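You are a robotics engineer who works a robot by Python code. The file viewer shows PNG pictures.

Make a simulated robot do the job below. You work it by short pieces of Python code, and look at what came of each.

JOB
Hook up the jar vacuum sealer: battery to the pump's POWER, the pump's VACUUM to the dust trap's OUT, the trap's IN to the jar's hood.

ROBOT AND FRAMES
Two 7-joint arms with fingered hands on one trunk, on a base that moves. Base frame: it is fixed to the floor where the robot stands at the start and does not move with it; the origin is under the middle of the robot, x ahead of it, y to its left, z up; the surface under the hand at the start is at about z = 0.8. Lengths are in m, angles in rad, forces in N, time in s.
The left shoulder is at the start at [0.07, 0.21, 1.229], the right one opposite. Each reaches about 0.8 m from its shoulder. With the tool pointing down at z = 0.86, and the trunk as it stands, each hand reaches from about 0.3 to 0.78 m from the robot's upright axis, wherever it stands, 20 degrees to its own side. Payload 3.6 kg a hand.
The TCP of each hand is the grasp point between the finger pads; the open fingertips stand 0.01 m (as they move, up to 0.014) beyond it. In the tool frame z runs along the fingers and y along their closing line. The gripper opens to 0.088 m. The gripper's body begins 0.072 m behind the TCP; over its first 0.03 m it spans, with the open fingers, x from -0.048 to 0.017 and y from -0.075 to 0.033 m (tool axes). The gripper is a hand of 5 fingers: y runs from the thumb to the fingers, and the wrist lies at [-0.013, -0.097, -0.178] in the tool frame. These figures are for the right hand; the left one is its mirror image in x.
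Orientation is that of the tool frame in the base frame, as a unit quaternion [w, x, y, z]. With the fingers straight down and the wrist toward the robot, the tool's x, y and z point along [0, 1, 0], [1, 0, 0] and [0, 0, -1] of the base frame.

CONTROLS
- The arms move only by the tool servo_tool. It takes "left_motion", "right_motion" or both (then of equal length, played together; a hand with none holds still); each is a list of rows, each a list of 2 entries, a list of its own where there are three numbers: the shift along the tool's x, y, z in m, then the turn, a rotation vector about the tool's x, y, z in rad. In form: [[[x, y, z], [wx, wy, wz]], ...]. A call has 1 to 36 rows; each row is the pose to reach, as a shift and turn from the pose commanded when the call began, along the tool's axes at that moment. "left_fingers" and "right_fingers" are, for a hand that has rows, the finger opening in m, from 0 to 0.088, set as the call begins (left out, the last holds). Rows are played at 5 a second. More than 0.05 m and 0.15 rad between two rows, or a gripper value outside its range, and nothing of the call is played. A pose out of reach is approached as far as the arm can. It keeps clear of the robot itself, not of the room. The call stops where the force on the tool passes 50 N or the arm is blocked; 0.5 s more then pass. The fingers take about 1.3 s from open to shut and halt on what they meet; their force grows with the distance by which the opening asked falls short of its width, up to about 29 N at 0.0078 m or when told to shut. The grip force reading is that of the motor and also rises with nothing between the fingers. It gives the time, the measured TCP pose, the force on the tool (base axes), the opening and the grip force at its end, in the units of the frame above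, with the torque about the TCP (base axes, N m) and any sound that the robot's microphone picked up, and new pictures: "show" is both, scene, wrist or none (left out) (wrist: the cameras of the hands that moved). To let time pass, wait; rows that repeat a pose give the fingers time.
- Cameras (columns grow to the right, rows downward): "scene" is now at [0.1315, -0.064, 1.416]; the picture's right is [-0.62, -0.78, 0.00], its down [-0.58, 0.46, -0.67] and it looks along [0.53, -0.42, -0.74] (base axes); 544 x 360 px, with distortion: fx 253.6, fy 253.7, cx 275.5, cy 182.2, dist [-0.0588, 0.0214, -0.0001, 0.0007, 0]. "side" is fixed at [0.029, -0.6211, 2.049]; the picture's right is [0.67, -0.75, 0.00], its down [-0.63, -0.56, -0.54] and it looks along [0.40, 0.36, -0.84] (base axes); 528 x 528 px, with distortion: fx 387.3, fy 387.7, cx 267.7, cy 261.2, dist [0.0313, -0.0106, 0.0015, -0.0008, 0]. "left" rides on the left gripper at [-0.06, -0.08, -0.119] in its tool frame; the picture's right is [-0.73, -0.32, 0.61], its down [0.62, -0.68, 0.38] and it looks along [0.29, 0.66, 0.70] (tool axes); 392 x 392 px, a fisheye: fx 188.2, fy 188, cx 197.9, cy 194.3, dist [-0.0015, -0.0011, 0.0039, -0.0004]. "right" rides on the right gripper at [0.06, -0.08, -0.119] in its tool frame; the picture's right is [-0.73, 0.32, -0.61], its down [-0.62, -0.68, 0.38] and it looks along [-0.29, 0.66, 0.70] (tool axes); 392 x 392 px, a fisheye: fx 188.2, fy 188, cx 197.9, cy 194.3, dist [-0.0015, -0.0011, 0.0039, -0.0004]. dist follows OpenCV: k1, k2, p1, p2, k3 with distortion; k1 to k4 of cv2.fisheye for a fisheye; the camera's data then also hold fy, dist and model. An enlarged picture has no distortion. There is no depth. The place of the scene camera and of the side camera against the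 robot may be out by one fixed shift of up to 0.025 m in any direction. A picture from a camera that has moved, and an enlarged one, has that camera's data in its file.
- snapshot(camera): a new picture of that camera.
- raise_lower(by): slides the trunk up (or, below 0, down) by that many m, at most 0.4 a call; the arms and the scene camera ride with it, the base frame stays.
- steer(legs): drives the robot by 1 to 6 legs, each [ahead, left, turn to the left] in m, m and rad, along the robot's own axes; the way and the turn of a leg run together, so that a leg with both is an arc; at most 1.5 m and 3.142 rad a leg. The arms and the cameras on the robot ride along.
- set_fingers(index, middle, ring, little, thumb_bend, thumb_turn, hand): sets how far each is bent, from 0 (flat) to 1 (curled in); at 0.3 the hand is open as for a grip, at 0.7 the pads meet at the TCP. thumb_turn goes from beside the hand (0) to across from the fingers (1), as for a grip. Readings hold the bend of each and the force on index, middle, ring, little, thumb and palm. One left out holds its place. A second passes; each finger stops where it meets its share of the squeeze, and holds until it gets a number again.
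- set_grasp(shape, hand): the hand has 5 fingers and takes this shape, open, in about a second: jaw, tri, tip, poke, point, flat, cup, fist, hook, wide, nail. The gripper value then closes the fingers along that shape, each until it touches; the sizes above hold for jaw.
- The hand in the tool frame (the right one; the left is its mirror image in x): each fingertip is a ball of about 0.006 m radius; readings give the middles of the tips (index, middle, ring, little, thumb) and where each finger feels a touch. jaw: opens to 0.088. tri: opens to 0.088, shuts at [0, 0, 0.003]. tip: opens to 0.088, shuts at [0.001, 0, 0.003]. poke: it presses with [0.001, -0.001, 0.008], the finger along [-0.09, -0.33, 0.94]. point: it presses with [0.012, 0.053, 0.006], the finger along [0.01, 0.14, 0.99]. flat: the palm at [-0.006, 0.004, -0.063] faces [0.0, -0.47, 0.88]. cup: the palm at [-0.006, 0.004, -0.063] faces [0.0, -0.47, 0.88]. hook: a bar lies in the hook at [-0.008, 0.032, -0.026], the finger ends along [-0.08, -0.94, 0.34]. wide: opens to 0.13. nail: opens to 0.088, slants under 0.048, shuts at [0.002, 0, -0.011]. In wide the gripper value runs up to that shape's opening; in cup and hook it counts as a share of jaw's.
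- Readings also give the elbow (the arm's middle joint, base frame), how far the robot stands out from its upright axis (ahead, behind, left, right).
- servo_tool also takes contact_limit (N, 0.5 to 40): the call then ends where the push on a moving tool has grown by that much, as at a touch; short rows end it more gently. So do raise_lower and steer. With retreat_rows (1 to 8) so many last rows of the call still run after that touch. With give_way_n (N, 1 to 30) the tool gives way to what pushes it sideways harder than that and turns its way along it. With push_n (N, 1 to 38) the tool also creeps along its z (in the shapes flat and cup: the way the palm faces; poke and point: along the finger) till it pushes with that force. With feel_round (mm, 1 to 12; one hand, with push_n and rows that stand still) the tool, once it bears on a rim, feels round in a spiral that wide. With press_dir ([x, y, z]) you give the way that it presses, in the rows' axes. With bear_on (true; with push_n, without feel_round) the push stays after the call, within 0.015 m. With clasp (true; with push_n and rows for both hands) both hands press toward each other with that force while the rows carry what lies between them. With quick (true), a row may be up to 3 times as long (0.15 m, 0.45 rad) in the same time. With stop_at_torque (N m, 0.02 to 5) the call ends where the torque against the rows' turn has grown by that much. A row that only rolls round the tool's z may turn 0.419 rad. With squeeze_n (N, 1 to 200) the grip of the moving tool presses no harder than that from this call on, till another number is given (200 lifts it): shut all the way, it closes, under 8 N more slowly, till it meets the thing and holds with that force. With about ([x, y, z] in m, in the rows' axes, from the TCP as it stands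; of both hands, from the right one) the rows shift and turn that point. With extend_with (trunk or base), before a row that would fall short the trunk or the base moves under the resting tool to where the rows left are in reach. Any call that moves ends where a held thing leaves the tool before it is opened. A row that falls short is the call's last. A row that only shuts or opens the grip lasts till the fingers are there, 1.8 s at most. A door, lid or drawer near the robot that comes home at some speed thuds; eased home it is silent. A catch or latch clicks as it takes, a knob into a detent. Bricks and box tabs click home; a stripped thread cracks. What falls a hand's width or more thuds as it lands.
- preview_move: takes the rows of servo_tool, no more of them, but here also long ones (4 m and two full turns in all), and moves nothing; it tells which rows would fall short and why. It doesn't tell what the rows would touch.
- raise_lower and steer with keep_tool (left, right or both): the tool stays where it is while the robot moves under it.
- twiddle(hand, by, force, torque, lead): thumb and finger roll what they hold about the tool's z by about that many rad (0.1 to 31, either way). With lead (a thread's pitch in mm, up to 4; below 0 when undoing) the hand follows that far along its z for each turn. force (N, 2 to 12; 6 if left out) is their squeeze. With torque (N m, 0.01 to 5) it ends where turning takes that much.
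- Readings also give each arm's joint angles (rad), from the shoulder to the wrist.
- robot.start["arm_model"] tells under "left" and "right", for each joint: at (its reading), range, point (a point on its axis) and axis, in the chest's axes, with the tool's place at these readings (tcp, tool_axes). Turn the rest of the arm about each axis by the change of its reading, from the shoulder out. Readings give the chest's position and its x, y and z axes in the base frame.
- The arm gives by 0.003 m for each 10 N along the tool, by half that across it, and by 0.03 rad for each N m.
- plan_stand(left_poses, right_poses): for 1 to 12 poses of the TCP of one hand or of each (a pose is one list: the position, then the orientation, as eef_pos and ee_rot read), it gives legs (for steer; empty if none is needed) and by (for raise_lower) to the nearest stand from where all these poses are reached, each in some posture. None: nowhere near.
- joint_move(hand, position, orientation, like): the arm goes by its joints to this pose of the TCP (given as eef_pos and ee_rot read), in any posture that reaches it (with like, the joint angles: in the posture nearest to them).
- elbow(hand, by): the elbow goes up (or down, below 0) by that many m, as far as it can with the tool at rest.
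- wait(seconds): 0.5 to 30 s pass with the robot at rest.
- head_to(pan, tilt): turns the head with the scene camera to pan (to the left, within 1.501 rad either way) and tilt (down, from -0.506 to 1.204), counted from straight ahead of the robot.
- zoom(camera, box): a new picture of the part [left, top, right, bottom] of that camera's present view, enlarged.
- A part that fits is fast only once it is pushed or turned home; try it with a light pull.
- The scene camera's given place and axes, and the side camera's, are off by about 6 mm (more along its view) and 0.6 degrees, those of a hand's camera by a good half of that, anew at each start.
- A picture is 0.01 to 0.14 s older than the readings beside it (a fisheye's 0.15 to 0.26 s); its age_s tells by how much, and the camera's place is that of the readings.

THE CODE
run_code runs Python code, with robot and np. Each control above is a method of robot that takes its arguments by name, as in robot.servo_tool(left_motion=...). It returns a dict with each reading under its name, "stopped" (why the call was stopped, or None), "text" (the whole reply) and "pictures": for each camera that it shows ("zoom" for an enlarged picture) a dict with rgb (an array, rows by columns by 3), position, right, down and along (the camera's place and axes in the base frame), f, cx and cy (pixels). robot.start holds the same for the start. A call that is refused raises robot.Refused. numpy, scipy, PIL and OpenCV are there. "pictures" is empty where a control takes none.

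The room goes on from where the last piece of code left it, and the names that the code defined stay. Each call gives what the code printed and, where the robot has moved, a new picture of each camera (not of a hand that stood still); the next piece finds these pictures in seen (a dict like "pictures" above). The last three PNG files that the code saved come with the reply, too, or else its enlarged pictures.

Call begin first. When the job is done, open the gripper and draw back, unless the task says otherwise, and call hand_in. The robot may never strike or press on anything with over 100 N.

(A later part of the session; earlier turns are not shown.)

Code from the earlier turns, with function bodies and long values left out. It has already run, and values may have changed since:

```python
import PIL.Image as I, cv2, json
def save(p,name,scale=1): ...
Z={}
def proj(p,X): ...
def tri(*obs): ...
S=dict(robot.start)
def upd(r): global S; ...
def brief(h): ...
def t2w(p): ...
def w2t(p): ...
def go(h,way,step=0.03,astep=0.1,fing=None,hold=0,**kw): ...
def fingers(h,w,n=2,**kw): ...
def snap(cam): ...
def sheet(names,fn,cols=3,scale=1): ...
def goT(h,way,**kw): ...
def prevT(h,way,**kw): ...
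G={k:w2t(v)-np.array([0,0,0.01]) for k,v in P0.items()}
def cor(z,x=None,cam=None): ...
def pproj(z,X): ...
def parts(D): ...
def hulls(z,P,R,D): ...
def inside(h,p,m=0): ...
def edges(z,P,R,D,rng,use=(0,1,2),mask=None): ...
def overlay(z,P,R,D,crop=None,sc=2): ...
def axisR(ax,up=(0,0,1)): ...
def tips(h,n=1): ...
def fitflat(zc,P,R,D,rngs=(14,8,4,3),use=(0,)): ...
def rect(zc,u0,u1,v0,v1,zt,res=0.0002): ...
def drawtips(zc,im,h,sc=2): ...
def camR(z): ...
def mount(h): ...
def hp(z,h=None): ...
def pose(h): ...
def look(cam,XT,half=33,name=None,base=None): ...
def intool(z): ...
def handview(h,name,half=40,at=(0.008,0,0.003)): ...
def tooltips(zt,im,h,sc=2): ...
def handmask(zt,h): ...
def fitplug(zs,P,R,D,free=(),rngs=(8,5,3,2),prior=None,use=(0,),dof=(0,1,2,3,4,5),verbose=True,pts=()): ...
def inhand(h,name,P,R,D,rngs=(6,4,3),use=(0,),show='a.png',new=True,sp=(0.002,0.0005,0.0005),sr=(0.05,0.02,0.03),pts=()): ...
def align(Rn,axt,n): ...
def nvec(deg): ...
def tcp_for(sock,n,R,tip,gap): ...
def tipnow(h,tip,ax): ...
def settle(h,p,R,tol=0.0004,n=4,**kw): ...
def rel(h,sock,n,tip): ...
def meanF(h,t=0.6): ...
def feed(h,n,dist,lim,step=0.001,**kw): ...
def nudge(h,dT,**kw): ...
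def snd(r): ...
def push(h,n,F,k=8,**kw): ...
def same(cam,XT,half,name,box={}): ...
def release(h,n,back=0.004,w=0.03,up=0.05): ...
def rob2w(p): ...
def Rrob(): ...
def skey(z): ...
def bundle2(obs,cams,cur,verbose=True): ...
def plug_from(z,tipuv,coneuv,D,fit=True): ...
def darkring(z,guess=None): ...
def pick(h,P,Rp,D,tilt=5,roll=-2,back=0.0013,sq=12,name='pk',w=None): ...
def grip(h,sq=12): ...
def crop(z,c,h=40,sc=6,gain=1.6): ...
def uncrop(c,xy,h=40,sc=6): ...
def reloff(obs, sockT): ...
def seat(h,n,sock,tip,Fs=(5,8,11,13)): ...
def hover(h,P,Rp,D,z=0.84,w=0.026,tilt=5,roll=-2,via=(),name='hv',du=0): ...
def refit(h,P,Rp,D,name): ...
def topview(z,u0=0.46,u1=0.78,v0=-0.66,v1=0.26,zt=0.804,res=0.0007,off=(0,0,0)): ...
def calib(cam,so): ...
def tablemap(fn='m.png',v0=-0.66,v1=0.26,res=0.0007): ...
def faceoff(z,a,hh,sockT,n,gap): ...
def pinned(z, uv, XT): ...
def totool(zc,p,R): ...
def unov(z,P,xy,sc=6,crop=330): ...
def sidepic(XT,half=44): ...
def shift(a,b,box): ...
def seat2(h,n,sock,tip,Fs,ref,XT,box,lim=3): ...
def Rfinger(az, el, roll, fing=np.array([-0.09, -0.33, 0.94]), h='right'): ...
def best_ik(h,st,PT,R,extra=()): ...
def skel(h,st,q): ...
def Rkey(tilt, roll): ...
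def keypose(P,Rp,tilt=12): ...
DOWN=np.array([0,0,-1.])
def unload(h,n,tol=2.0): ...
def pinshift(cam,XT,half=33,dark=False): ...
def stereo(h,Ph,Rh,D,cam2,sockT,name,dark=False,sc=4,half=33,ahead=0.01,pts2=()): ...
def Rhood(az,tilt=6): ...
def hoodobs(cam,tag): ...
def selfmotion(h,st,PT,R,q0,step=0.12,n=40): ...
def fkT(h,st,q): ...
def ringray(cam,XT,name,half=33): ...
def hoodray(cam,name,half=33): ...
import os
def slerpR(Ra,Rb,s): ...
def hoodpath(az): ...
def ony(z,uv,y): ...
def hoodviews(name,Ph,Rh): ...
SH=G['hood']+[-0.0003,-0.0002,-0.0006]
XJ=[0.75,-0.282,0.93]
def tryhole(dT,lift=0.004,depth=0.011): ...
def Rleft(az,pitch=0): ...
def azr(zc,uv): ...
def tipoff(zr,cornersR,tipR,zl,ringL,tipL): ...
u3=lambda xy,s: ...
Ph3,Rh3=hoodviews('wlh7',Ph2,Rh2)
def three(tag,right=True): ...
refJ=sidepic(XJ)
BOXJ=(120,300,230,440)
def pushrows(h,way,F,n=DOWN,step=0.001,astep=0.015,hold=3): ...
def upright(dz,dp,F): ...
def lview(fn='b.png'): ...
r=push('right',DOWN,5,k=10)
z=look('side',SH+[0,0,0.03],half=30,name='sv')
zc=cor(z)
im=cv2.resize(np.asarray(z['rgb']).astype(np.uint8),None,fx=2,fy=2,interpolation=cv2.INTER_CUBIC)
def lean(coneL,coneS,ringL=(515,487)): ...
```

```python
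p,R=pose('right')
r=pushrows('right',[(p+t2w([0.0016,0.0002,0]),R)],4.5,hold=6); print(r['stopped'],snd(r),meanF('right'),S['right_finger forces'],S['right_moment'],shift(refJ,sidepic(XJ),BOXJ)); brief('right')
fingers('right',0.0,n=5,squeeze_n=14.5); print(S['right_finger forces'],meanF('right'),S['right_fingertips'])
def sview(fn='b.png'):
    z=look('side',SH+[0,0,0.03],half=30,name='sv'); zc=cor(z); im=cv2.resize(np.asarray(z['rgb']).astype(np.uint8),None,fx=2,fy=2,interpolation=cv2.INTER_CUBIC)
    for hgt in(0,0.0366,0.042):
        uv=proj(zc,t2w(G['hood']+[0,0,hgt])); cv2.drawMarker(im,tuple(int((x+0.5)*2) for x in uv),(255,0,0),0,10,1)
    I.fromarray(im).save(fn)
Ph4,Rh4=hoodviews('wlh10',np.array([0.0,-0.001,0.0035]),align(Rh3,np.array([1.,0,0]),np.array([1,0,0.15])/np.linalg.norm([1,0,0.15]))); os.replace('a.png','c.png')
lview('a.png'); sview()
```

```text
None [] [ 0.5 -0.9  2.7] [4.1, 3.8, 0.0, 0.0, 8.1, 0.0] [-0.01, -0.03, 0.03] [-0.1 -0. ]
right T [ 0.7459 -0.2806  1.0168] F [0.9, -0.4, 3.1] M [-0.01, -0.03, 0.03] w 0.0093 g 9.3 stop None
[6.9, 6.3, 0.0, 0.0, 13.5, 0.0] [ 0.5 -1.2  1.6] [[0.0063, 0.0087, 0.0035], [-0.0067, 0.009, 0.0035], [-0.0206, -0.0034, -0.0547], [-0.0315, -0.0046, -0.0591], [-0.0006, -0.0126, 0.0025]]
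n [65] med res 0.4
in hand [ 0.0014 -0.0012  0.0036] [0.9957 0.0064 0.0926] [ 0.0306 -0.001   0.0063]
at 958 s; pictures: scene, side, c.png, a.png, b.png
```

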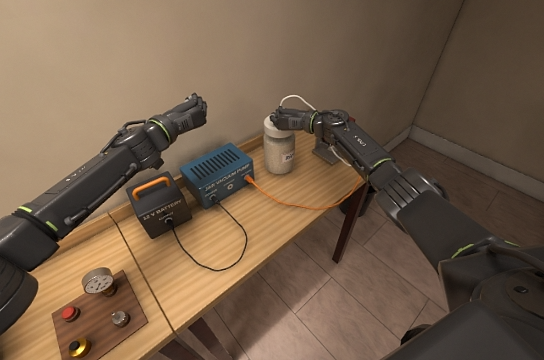

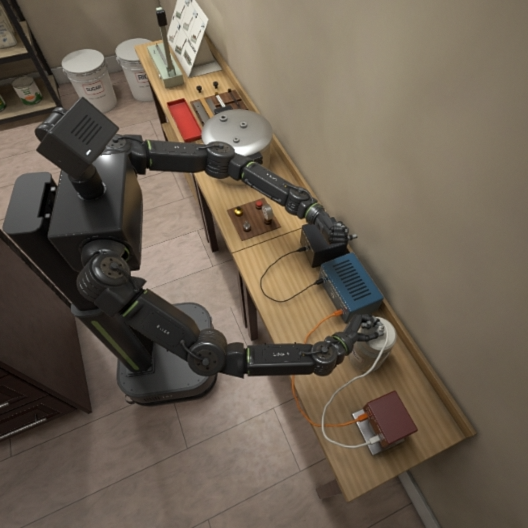

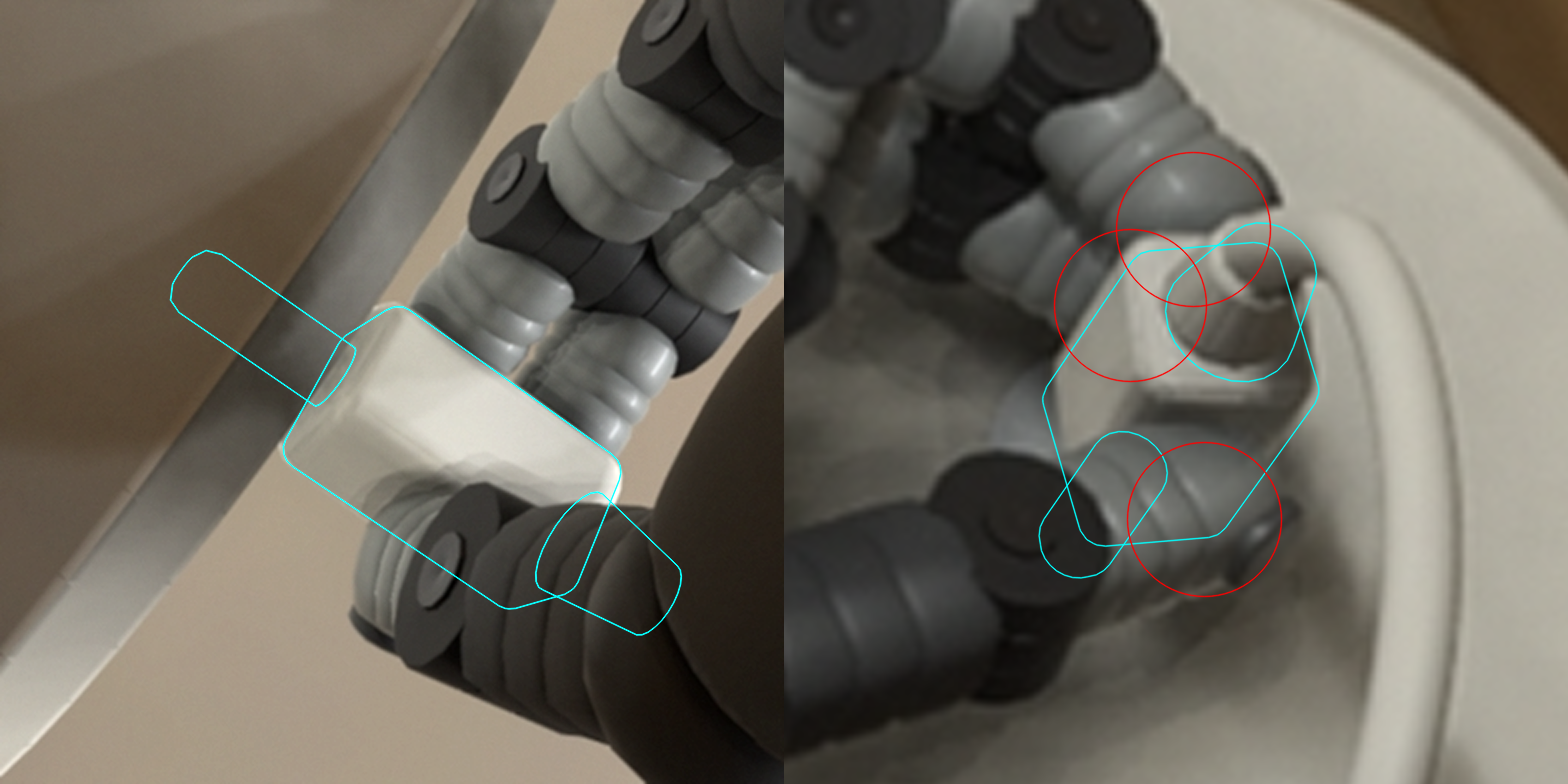

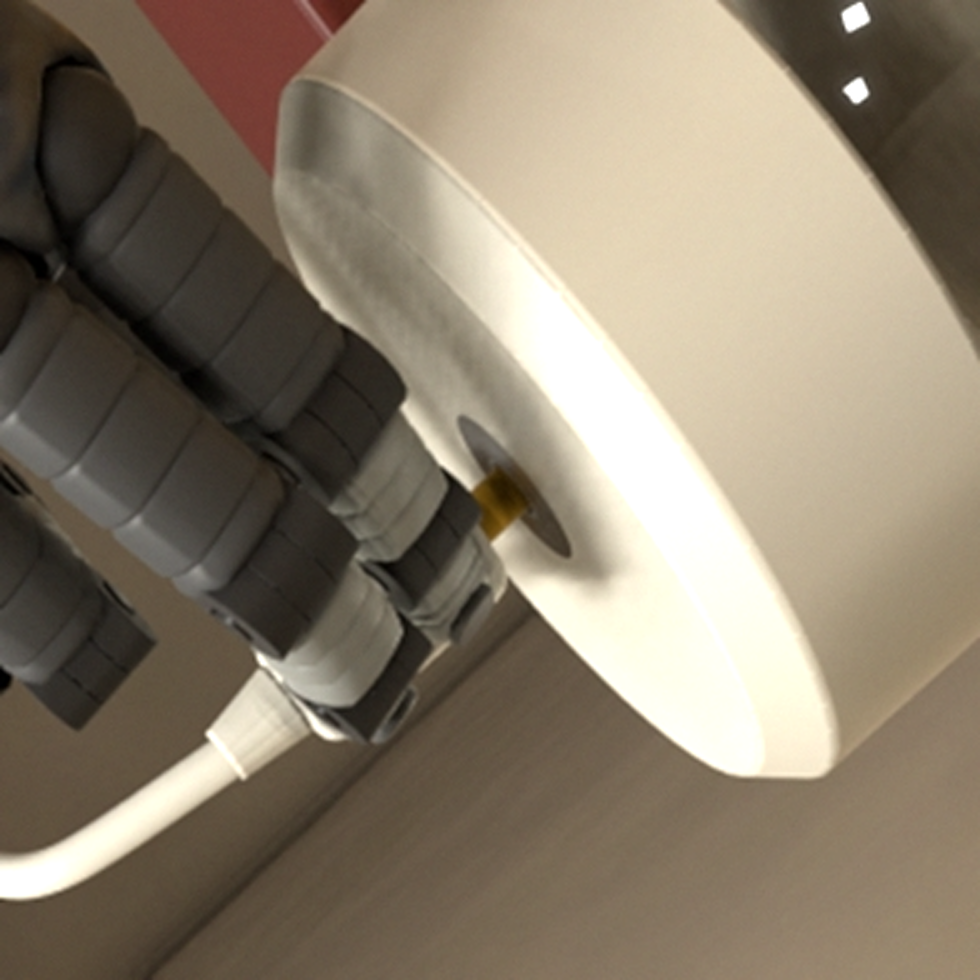

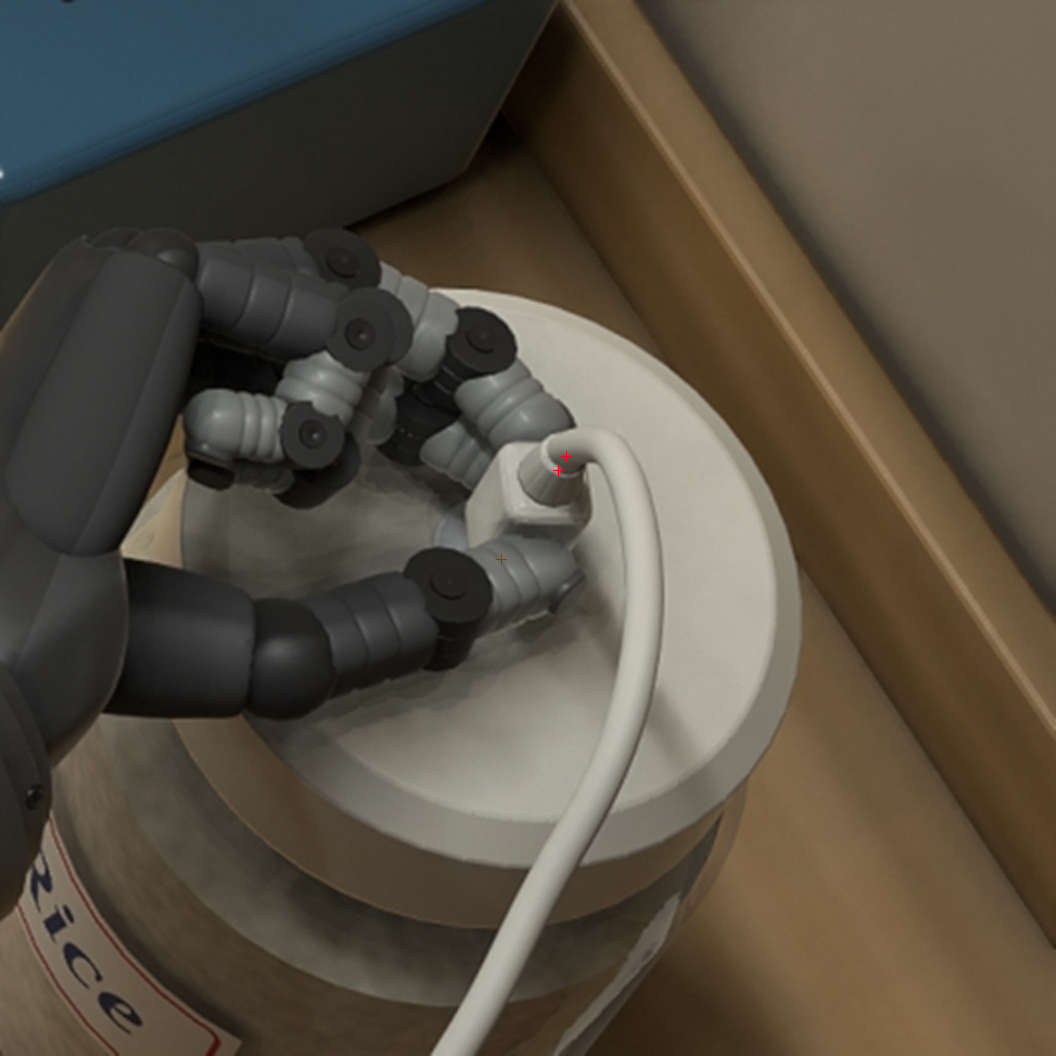

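```python
d=lean((226,756),(567,454))
p,R=pose('right'); tipK=R.T@(t2w(G['hood'])+DOWN*0.0085-p); refJ2=sidepic(XJ)
ok=seat2('right',DOWN,G['hood'],tipK,(7,10,12,14,16),refJ2,XJ,BOXJ,lim=1.5); print(ok)
lview('a.png'); sview()
```

```text
cone end rel [-0.8 -0.3 44. ] [0.0002, 0.0002] depth 8.6
7 None [11.3  0.1 -0.1] [] [ 1.  -0.6  5.6] [7.1, 6.8, 0.0, 0.1, 14.0, 0.0] [-0.06, -0.03, -0.02] shift [-0. -0.]
10 None [12.3  1.   1.5] [] [ 1.1 -0.8  9.1] [7.0, 6.7, 0.0, 0.0, 14.3, 0.0] [-0.01, 0.0, 0.02] shift [ 0.  -0.1]
12 None [15.5  2.   0.8] ['heard: snap'] [ 1.2 -0.7 11.2] [7.6, 6.8, 0.0, 0.0, 14.1, 0.0] [-0.03, -0.03, 0.0] shift [-0.   0.1]
True
at 967 s; pictures: scene, right, side, a.png, b.png
```

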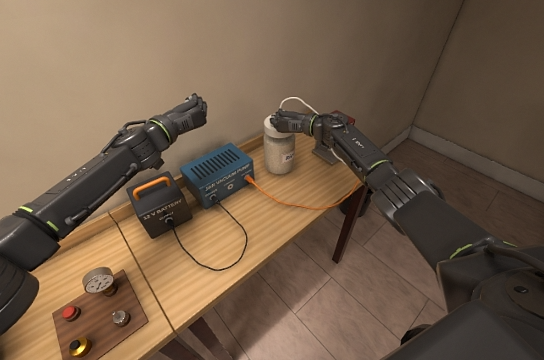

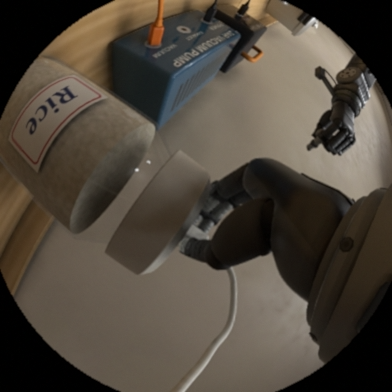

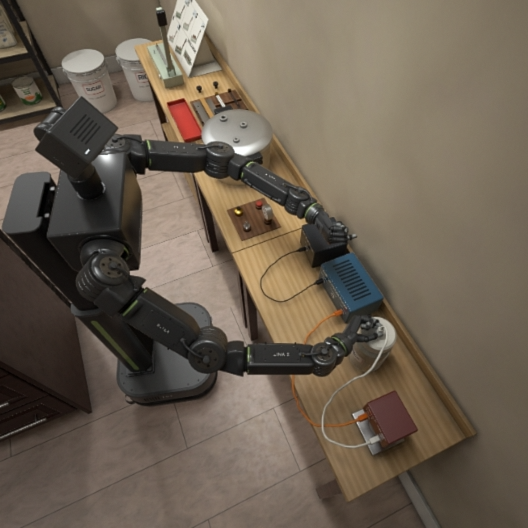

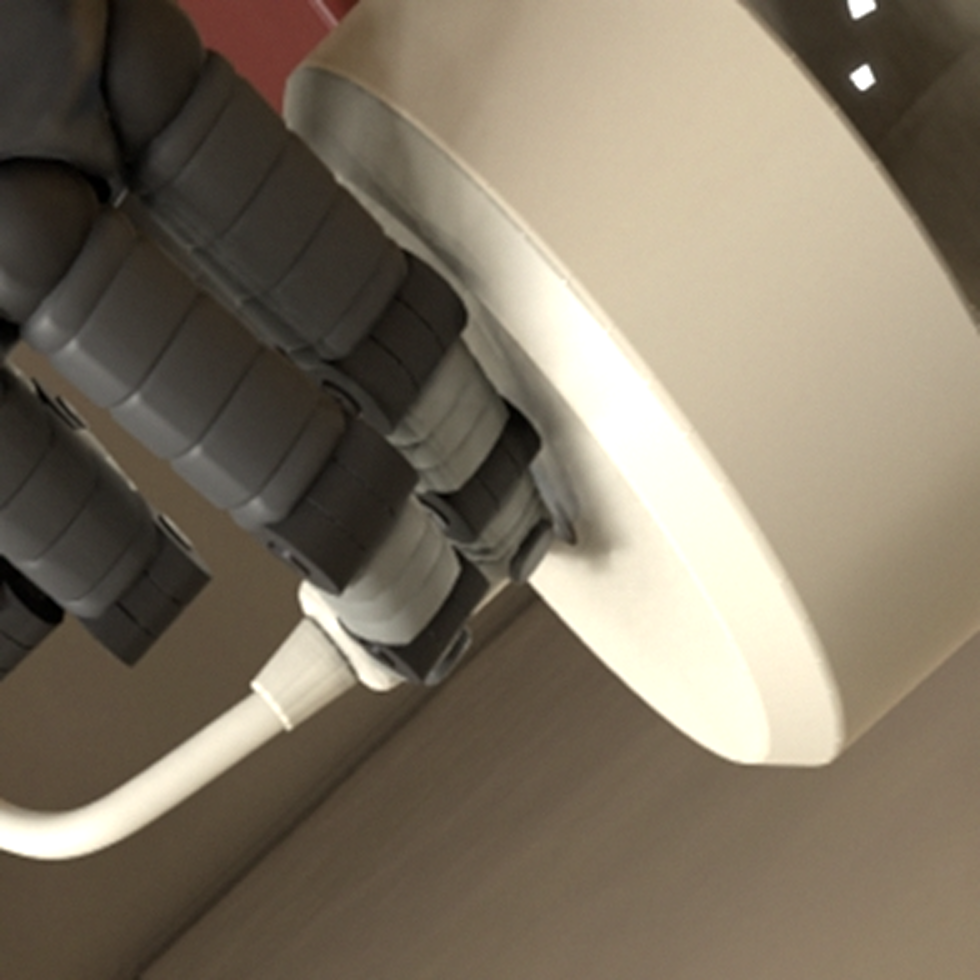

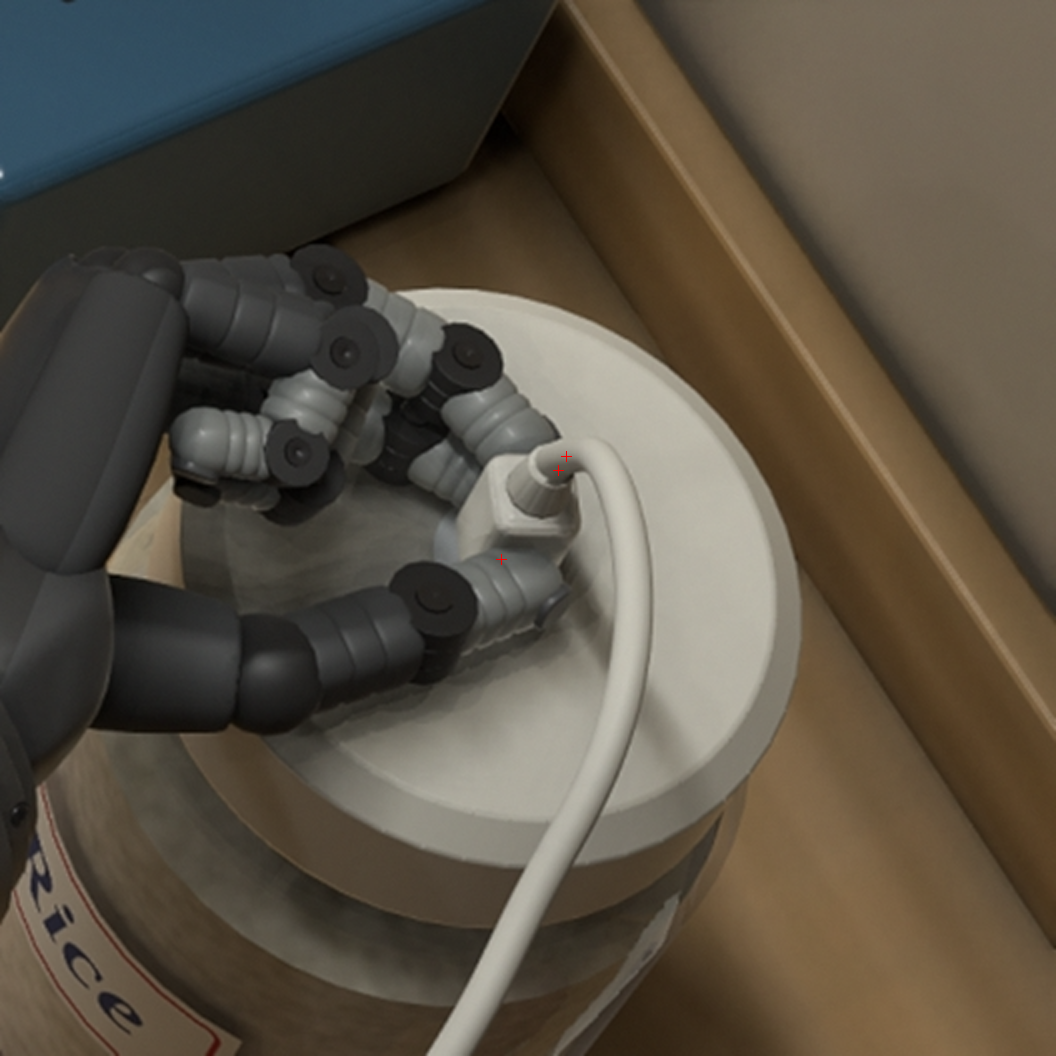

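```python
unload('right',DOWN,tol=2.0)
fingers('right',0.032,n=6); print('open',meanF('right'),S['right_finger forces'])
p,R=pose('right'); r=go('right',[(p-R[:,2]*0.003+[0,0,0.003],R),(p-R[:,2]*0.03+[0,0,0.008],R),(p-R[:,2]*0.07+[0,0,0.035],R)],step=0.004,contact_limit=3); brief('right')
upd(robot.wait(seconds=1.0)); print(shift(refJ,sidepic(XJ),BOXJ))
lview('a.png'); z=look('right',G['hood']+[0,0,0.012],half=40); save(z,'b.png',2)
```

```text
unloaded [ 1.7 -0.6  0. ]
open [-0.   0.4 -0.1] [0.1, 0.0, 0.0, 0.0, 0.1, 0.1]
right T [ 0.684  -0.2536  1.0561] F [0.6, 0.6, 0.2] M [0.03, 0.0, 0.03] w 0.0295 g 0.0 stop None
[-0.1  0. ]
at 980 s; pictures: scene, right, side, a.png, b.png
```

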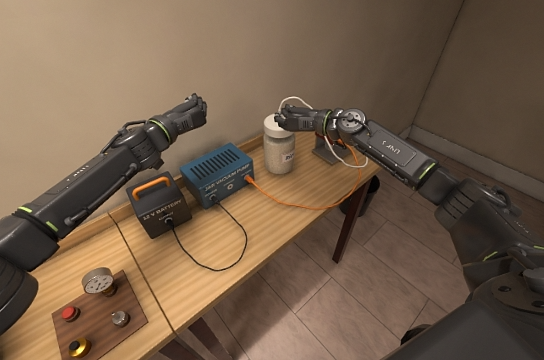

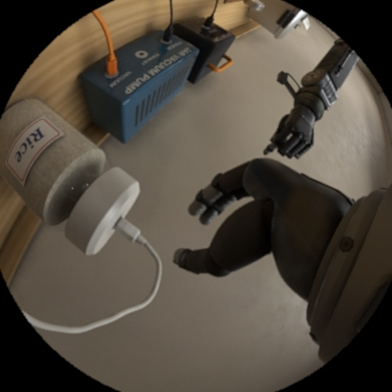

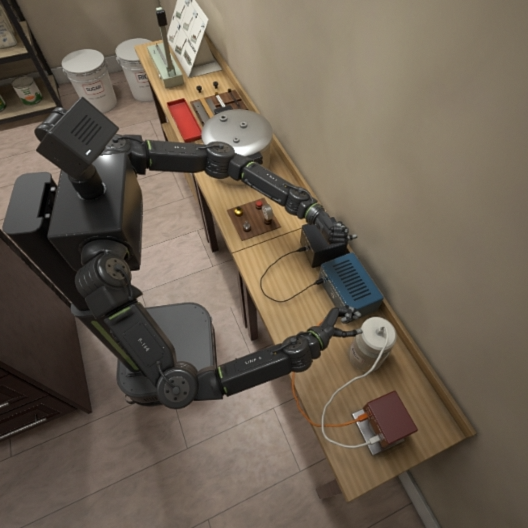

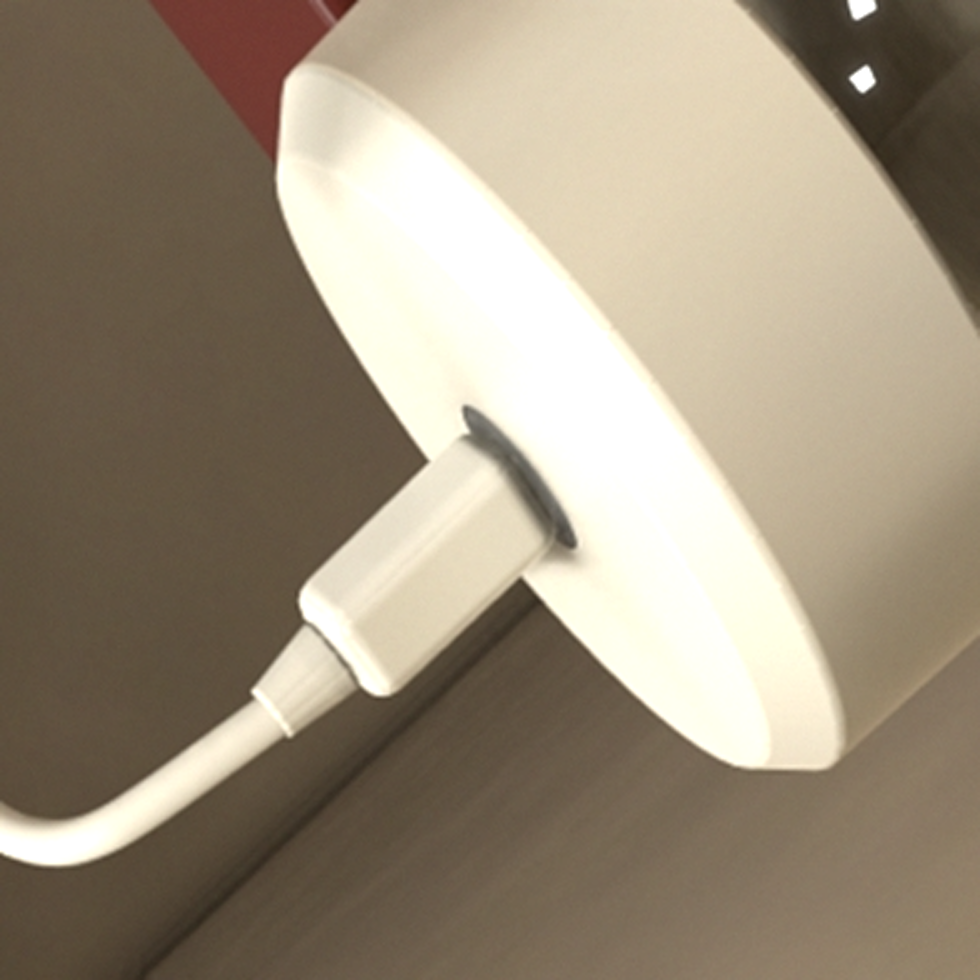

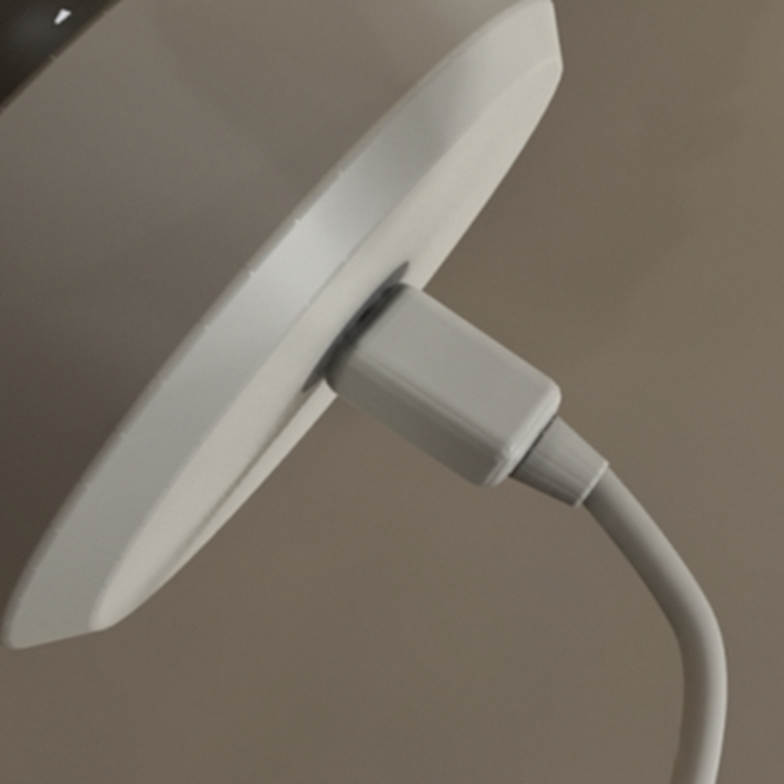

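```python
p,R=pose('right'); wr=[([0.62,-0.21,1.12],R),([0.52,-0.16,1.18],R)]
r=prevT('right',wr)
if 'every row' in r['text']: goT('right',wr,step=0.015)
p,R=pose('left'); wl=[([0.76,-0.01,1.22],R),([0.66,0.06,1.28],R)]
r=prevT('left',wl)
if 'every row' in r['text']: goT('left',wl,step=0.015)
print(w2t(S['left_elbow']),w2t(S['right_elbow']))
upd(robot.set_grasp(shape='jaw',hand='left')); upd(robot.set_grasp(shape='jaw',hand='right')); brief('left'); brief('right')
```

```text
every row is in reach
right fingertips at the last pose, as now bent (base frame): [[0.42, -0.351, 1.171], [0.422, -0.352, 1.185], [0.37, -0.336, 1.207], [0.367, -0.333, 1.217], [0.389, -0.381, 1.18]]
right T [ 0.5193 -0.1599  1.1787] F [-0.3, 0.7, 0.1] M [-0.01, -0.03, 0.0] w 0.0295 g 0.0 stop None
every row is in reach
left fingertips at the last pose, as now bent (base frame): [[0.625, -0.226, 1.278], [0.605, -0.189, 1.286], [0.604, -0.182, 1.3], [0.601, -0.177, 1.31], [0.607, -0.193, 1.274]]
left T [0.6604 0.0612 1.2797] F [0.6, 0.1, -0.1] M [-0.02, -0.01, 0.01] w 0.0 g 0.0 stop None
[0.5162 0.5261 1.2742] [ 0.038  -0.2658  1.2566]
left T [0.6609 0.061  1.2796] F [1.1, 0.8, 0.1] M [0.0, 0.02, 0.0] w 0.0869 g 0.0 stop None
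right T [ 0.5192 -0.1601  1.1786] F [0.1, -0.2, -0.1] M [0.01, -0.03, 0.04] w 0.0829 g 0.1 stop None
at 990 s; pictures: scene, right, left, side
```

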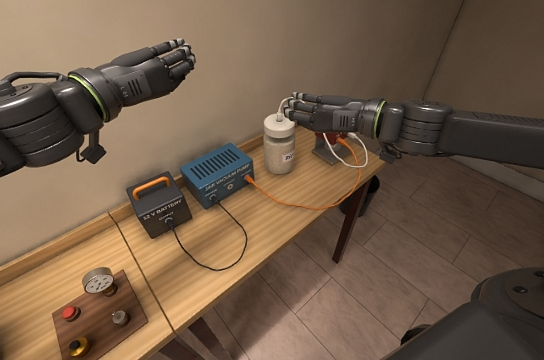

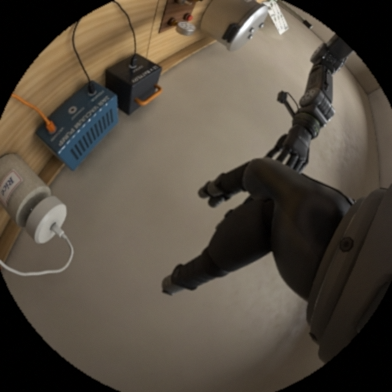

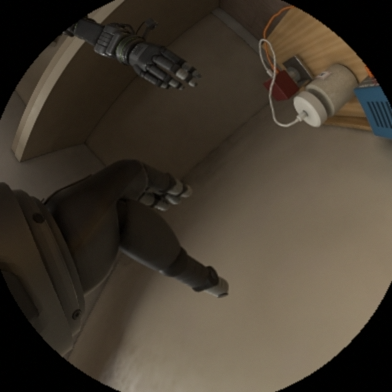

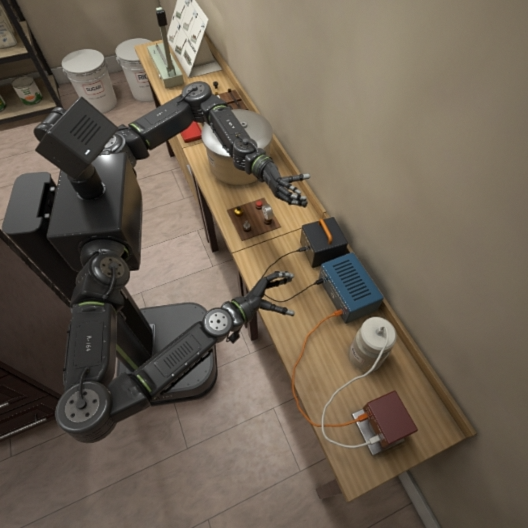

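```python
r=upd(robot.wait(seconds=5)); print(snd(r))
ims=[]
for k,cam,hf in [('bat','right',22),('power','right',22),('vac','right',22),('hood','right',22)]:
    z=look(cam,G[k],half=hf); ims.append(np.clip(np.asarray(z['rgb'])*1.5,0,255).astype(np.uint8))
sheet(ims,'a.png',cols=2,scale=1.5)
ims=[]
for X,hf in [([0.73,0.07,0.86],44),([0.73,-0.19,0.9],50),([0.62,-0.48,0.9],36),([0.62,-0.2,0.86],150)]:
    z=look('side',X,half=hf); ims.append(np.clip(np.asarray(z['rgb'])*1.3,0,255).astype(np.uint8))
sheet(ims,'b.png',cols=2,scale=1.3)
```

```text
[]
at 995 s; pictures: scene, right, side, a.png, b.png
```

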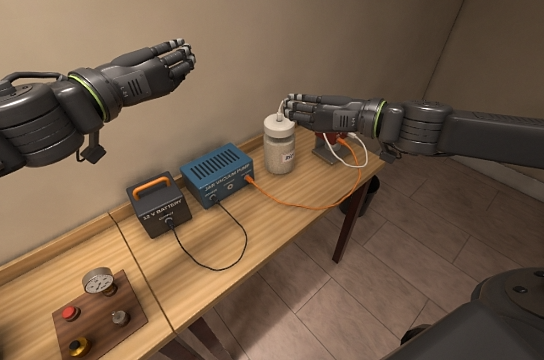

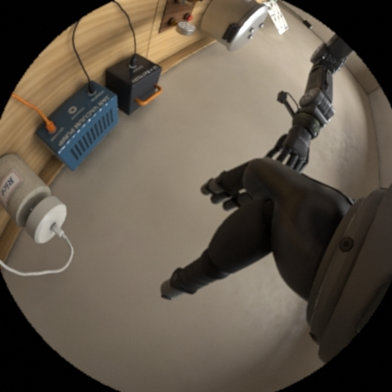

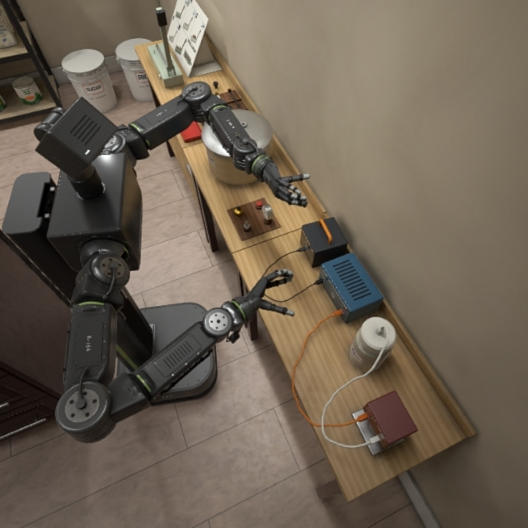

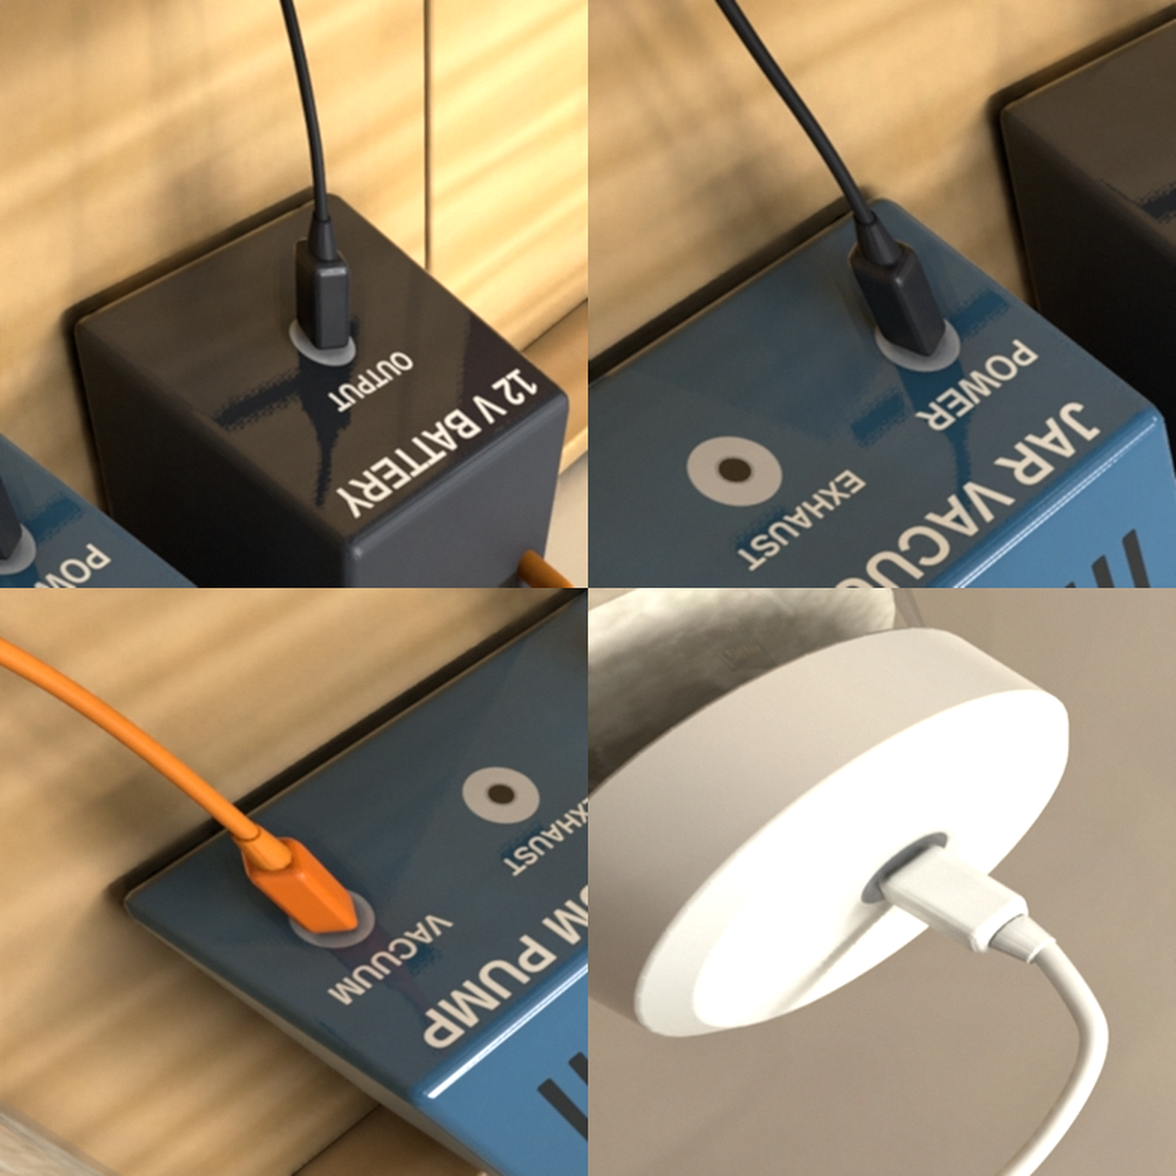

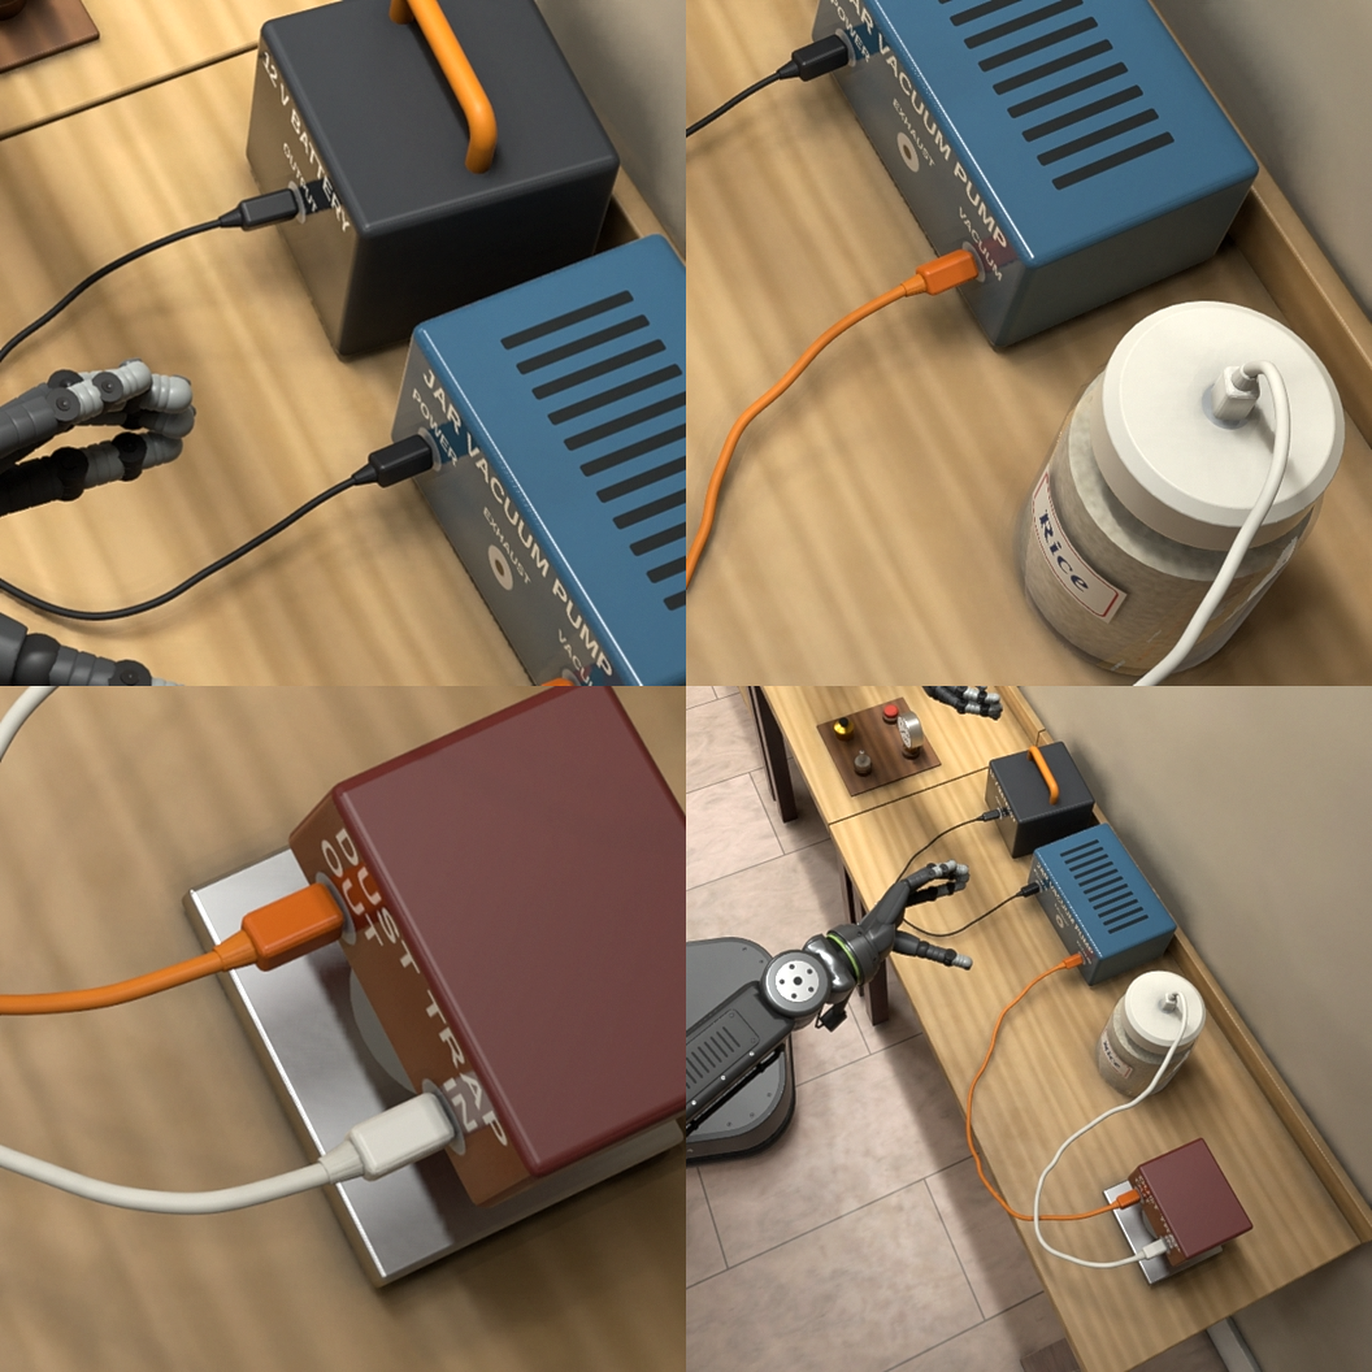

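Request:
hand_in()

```text
Handed in.
```

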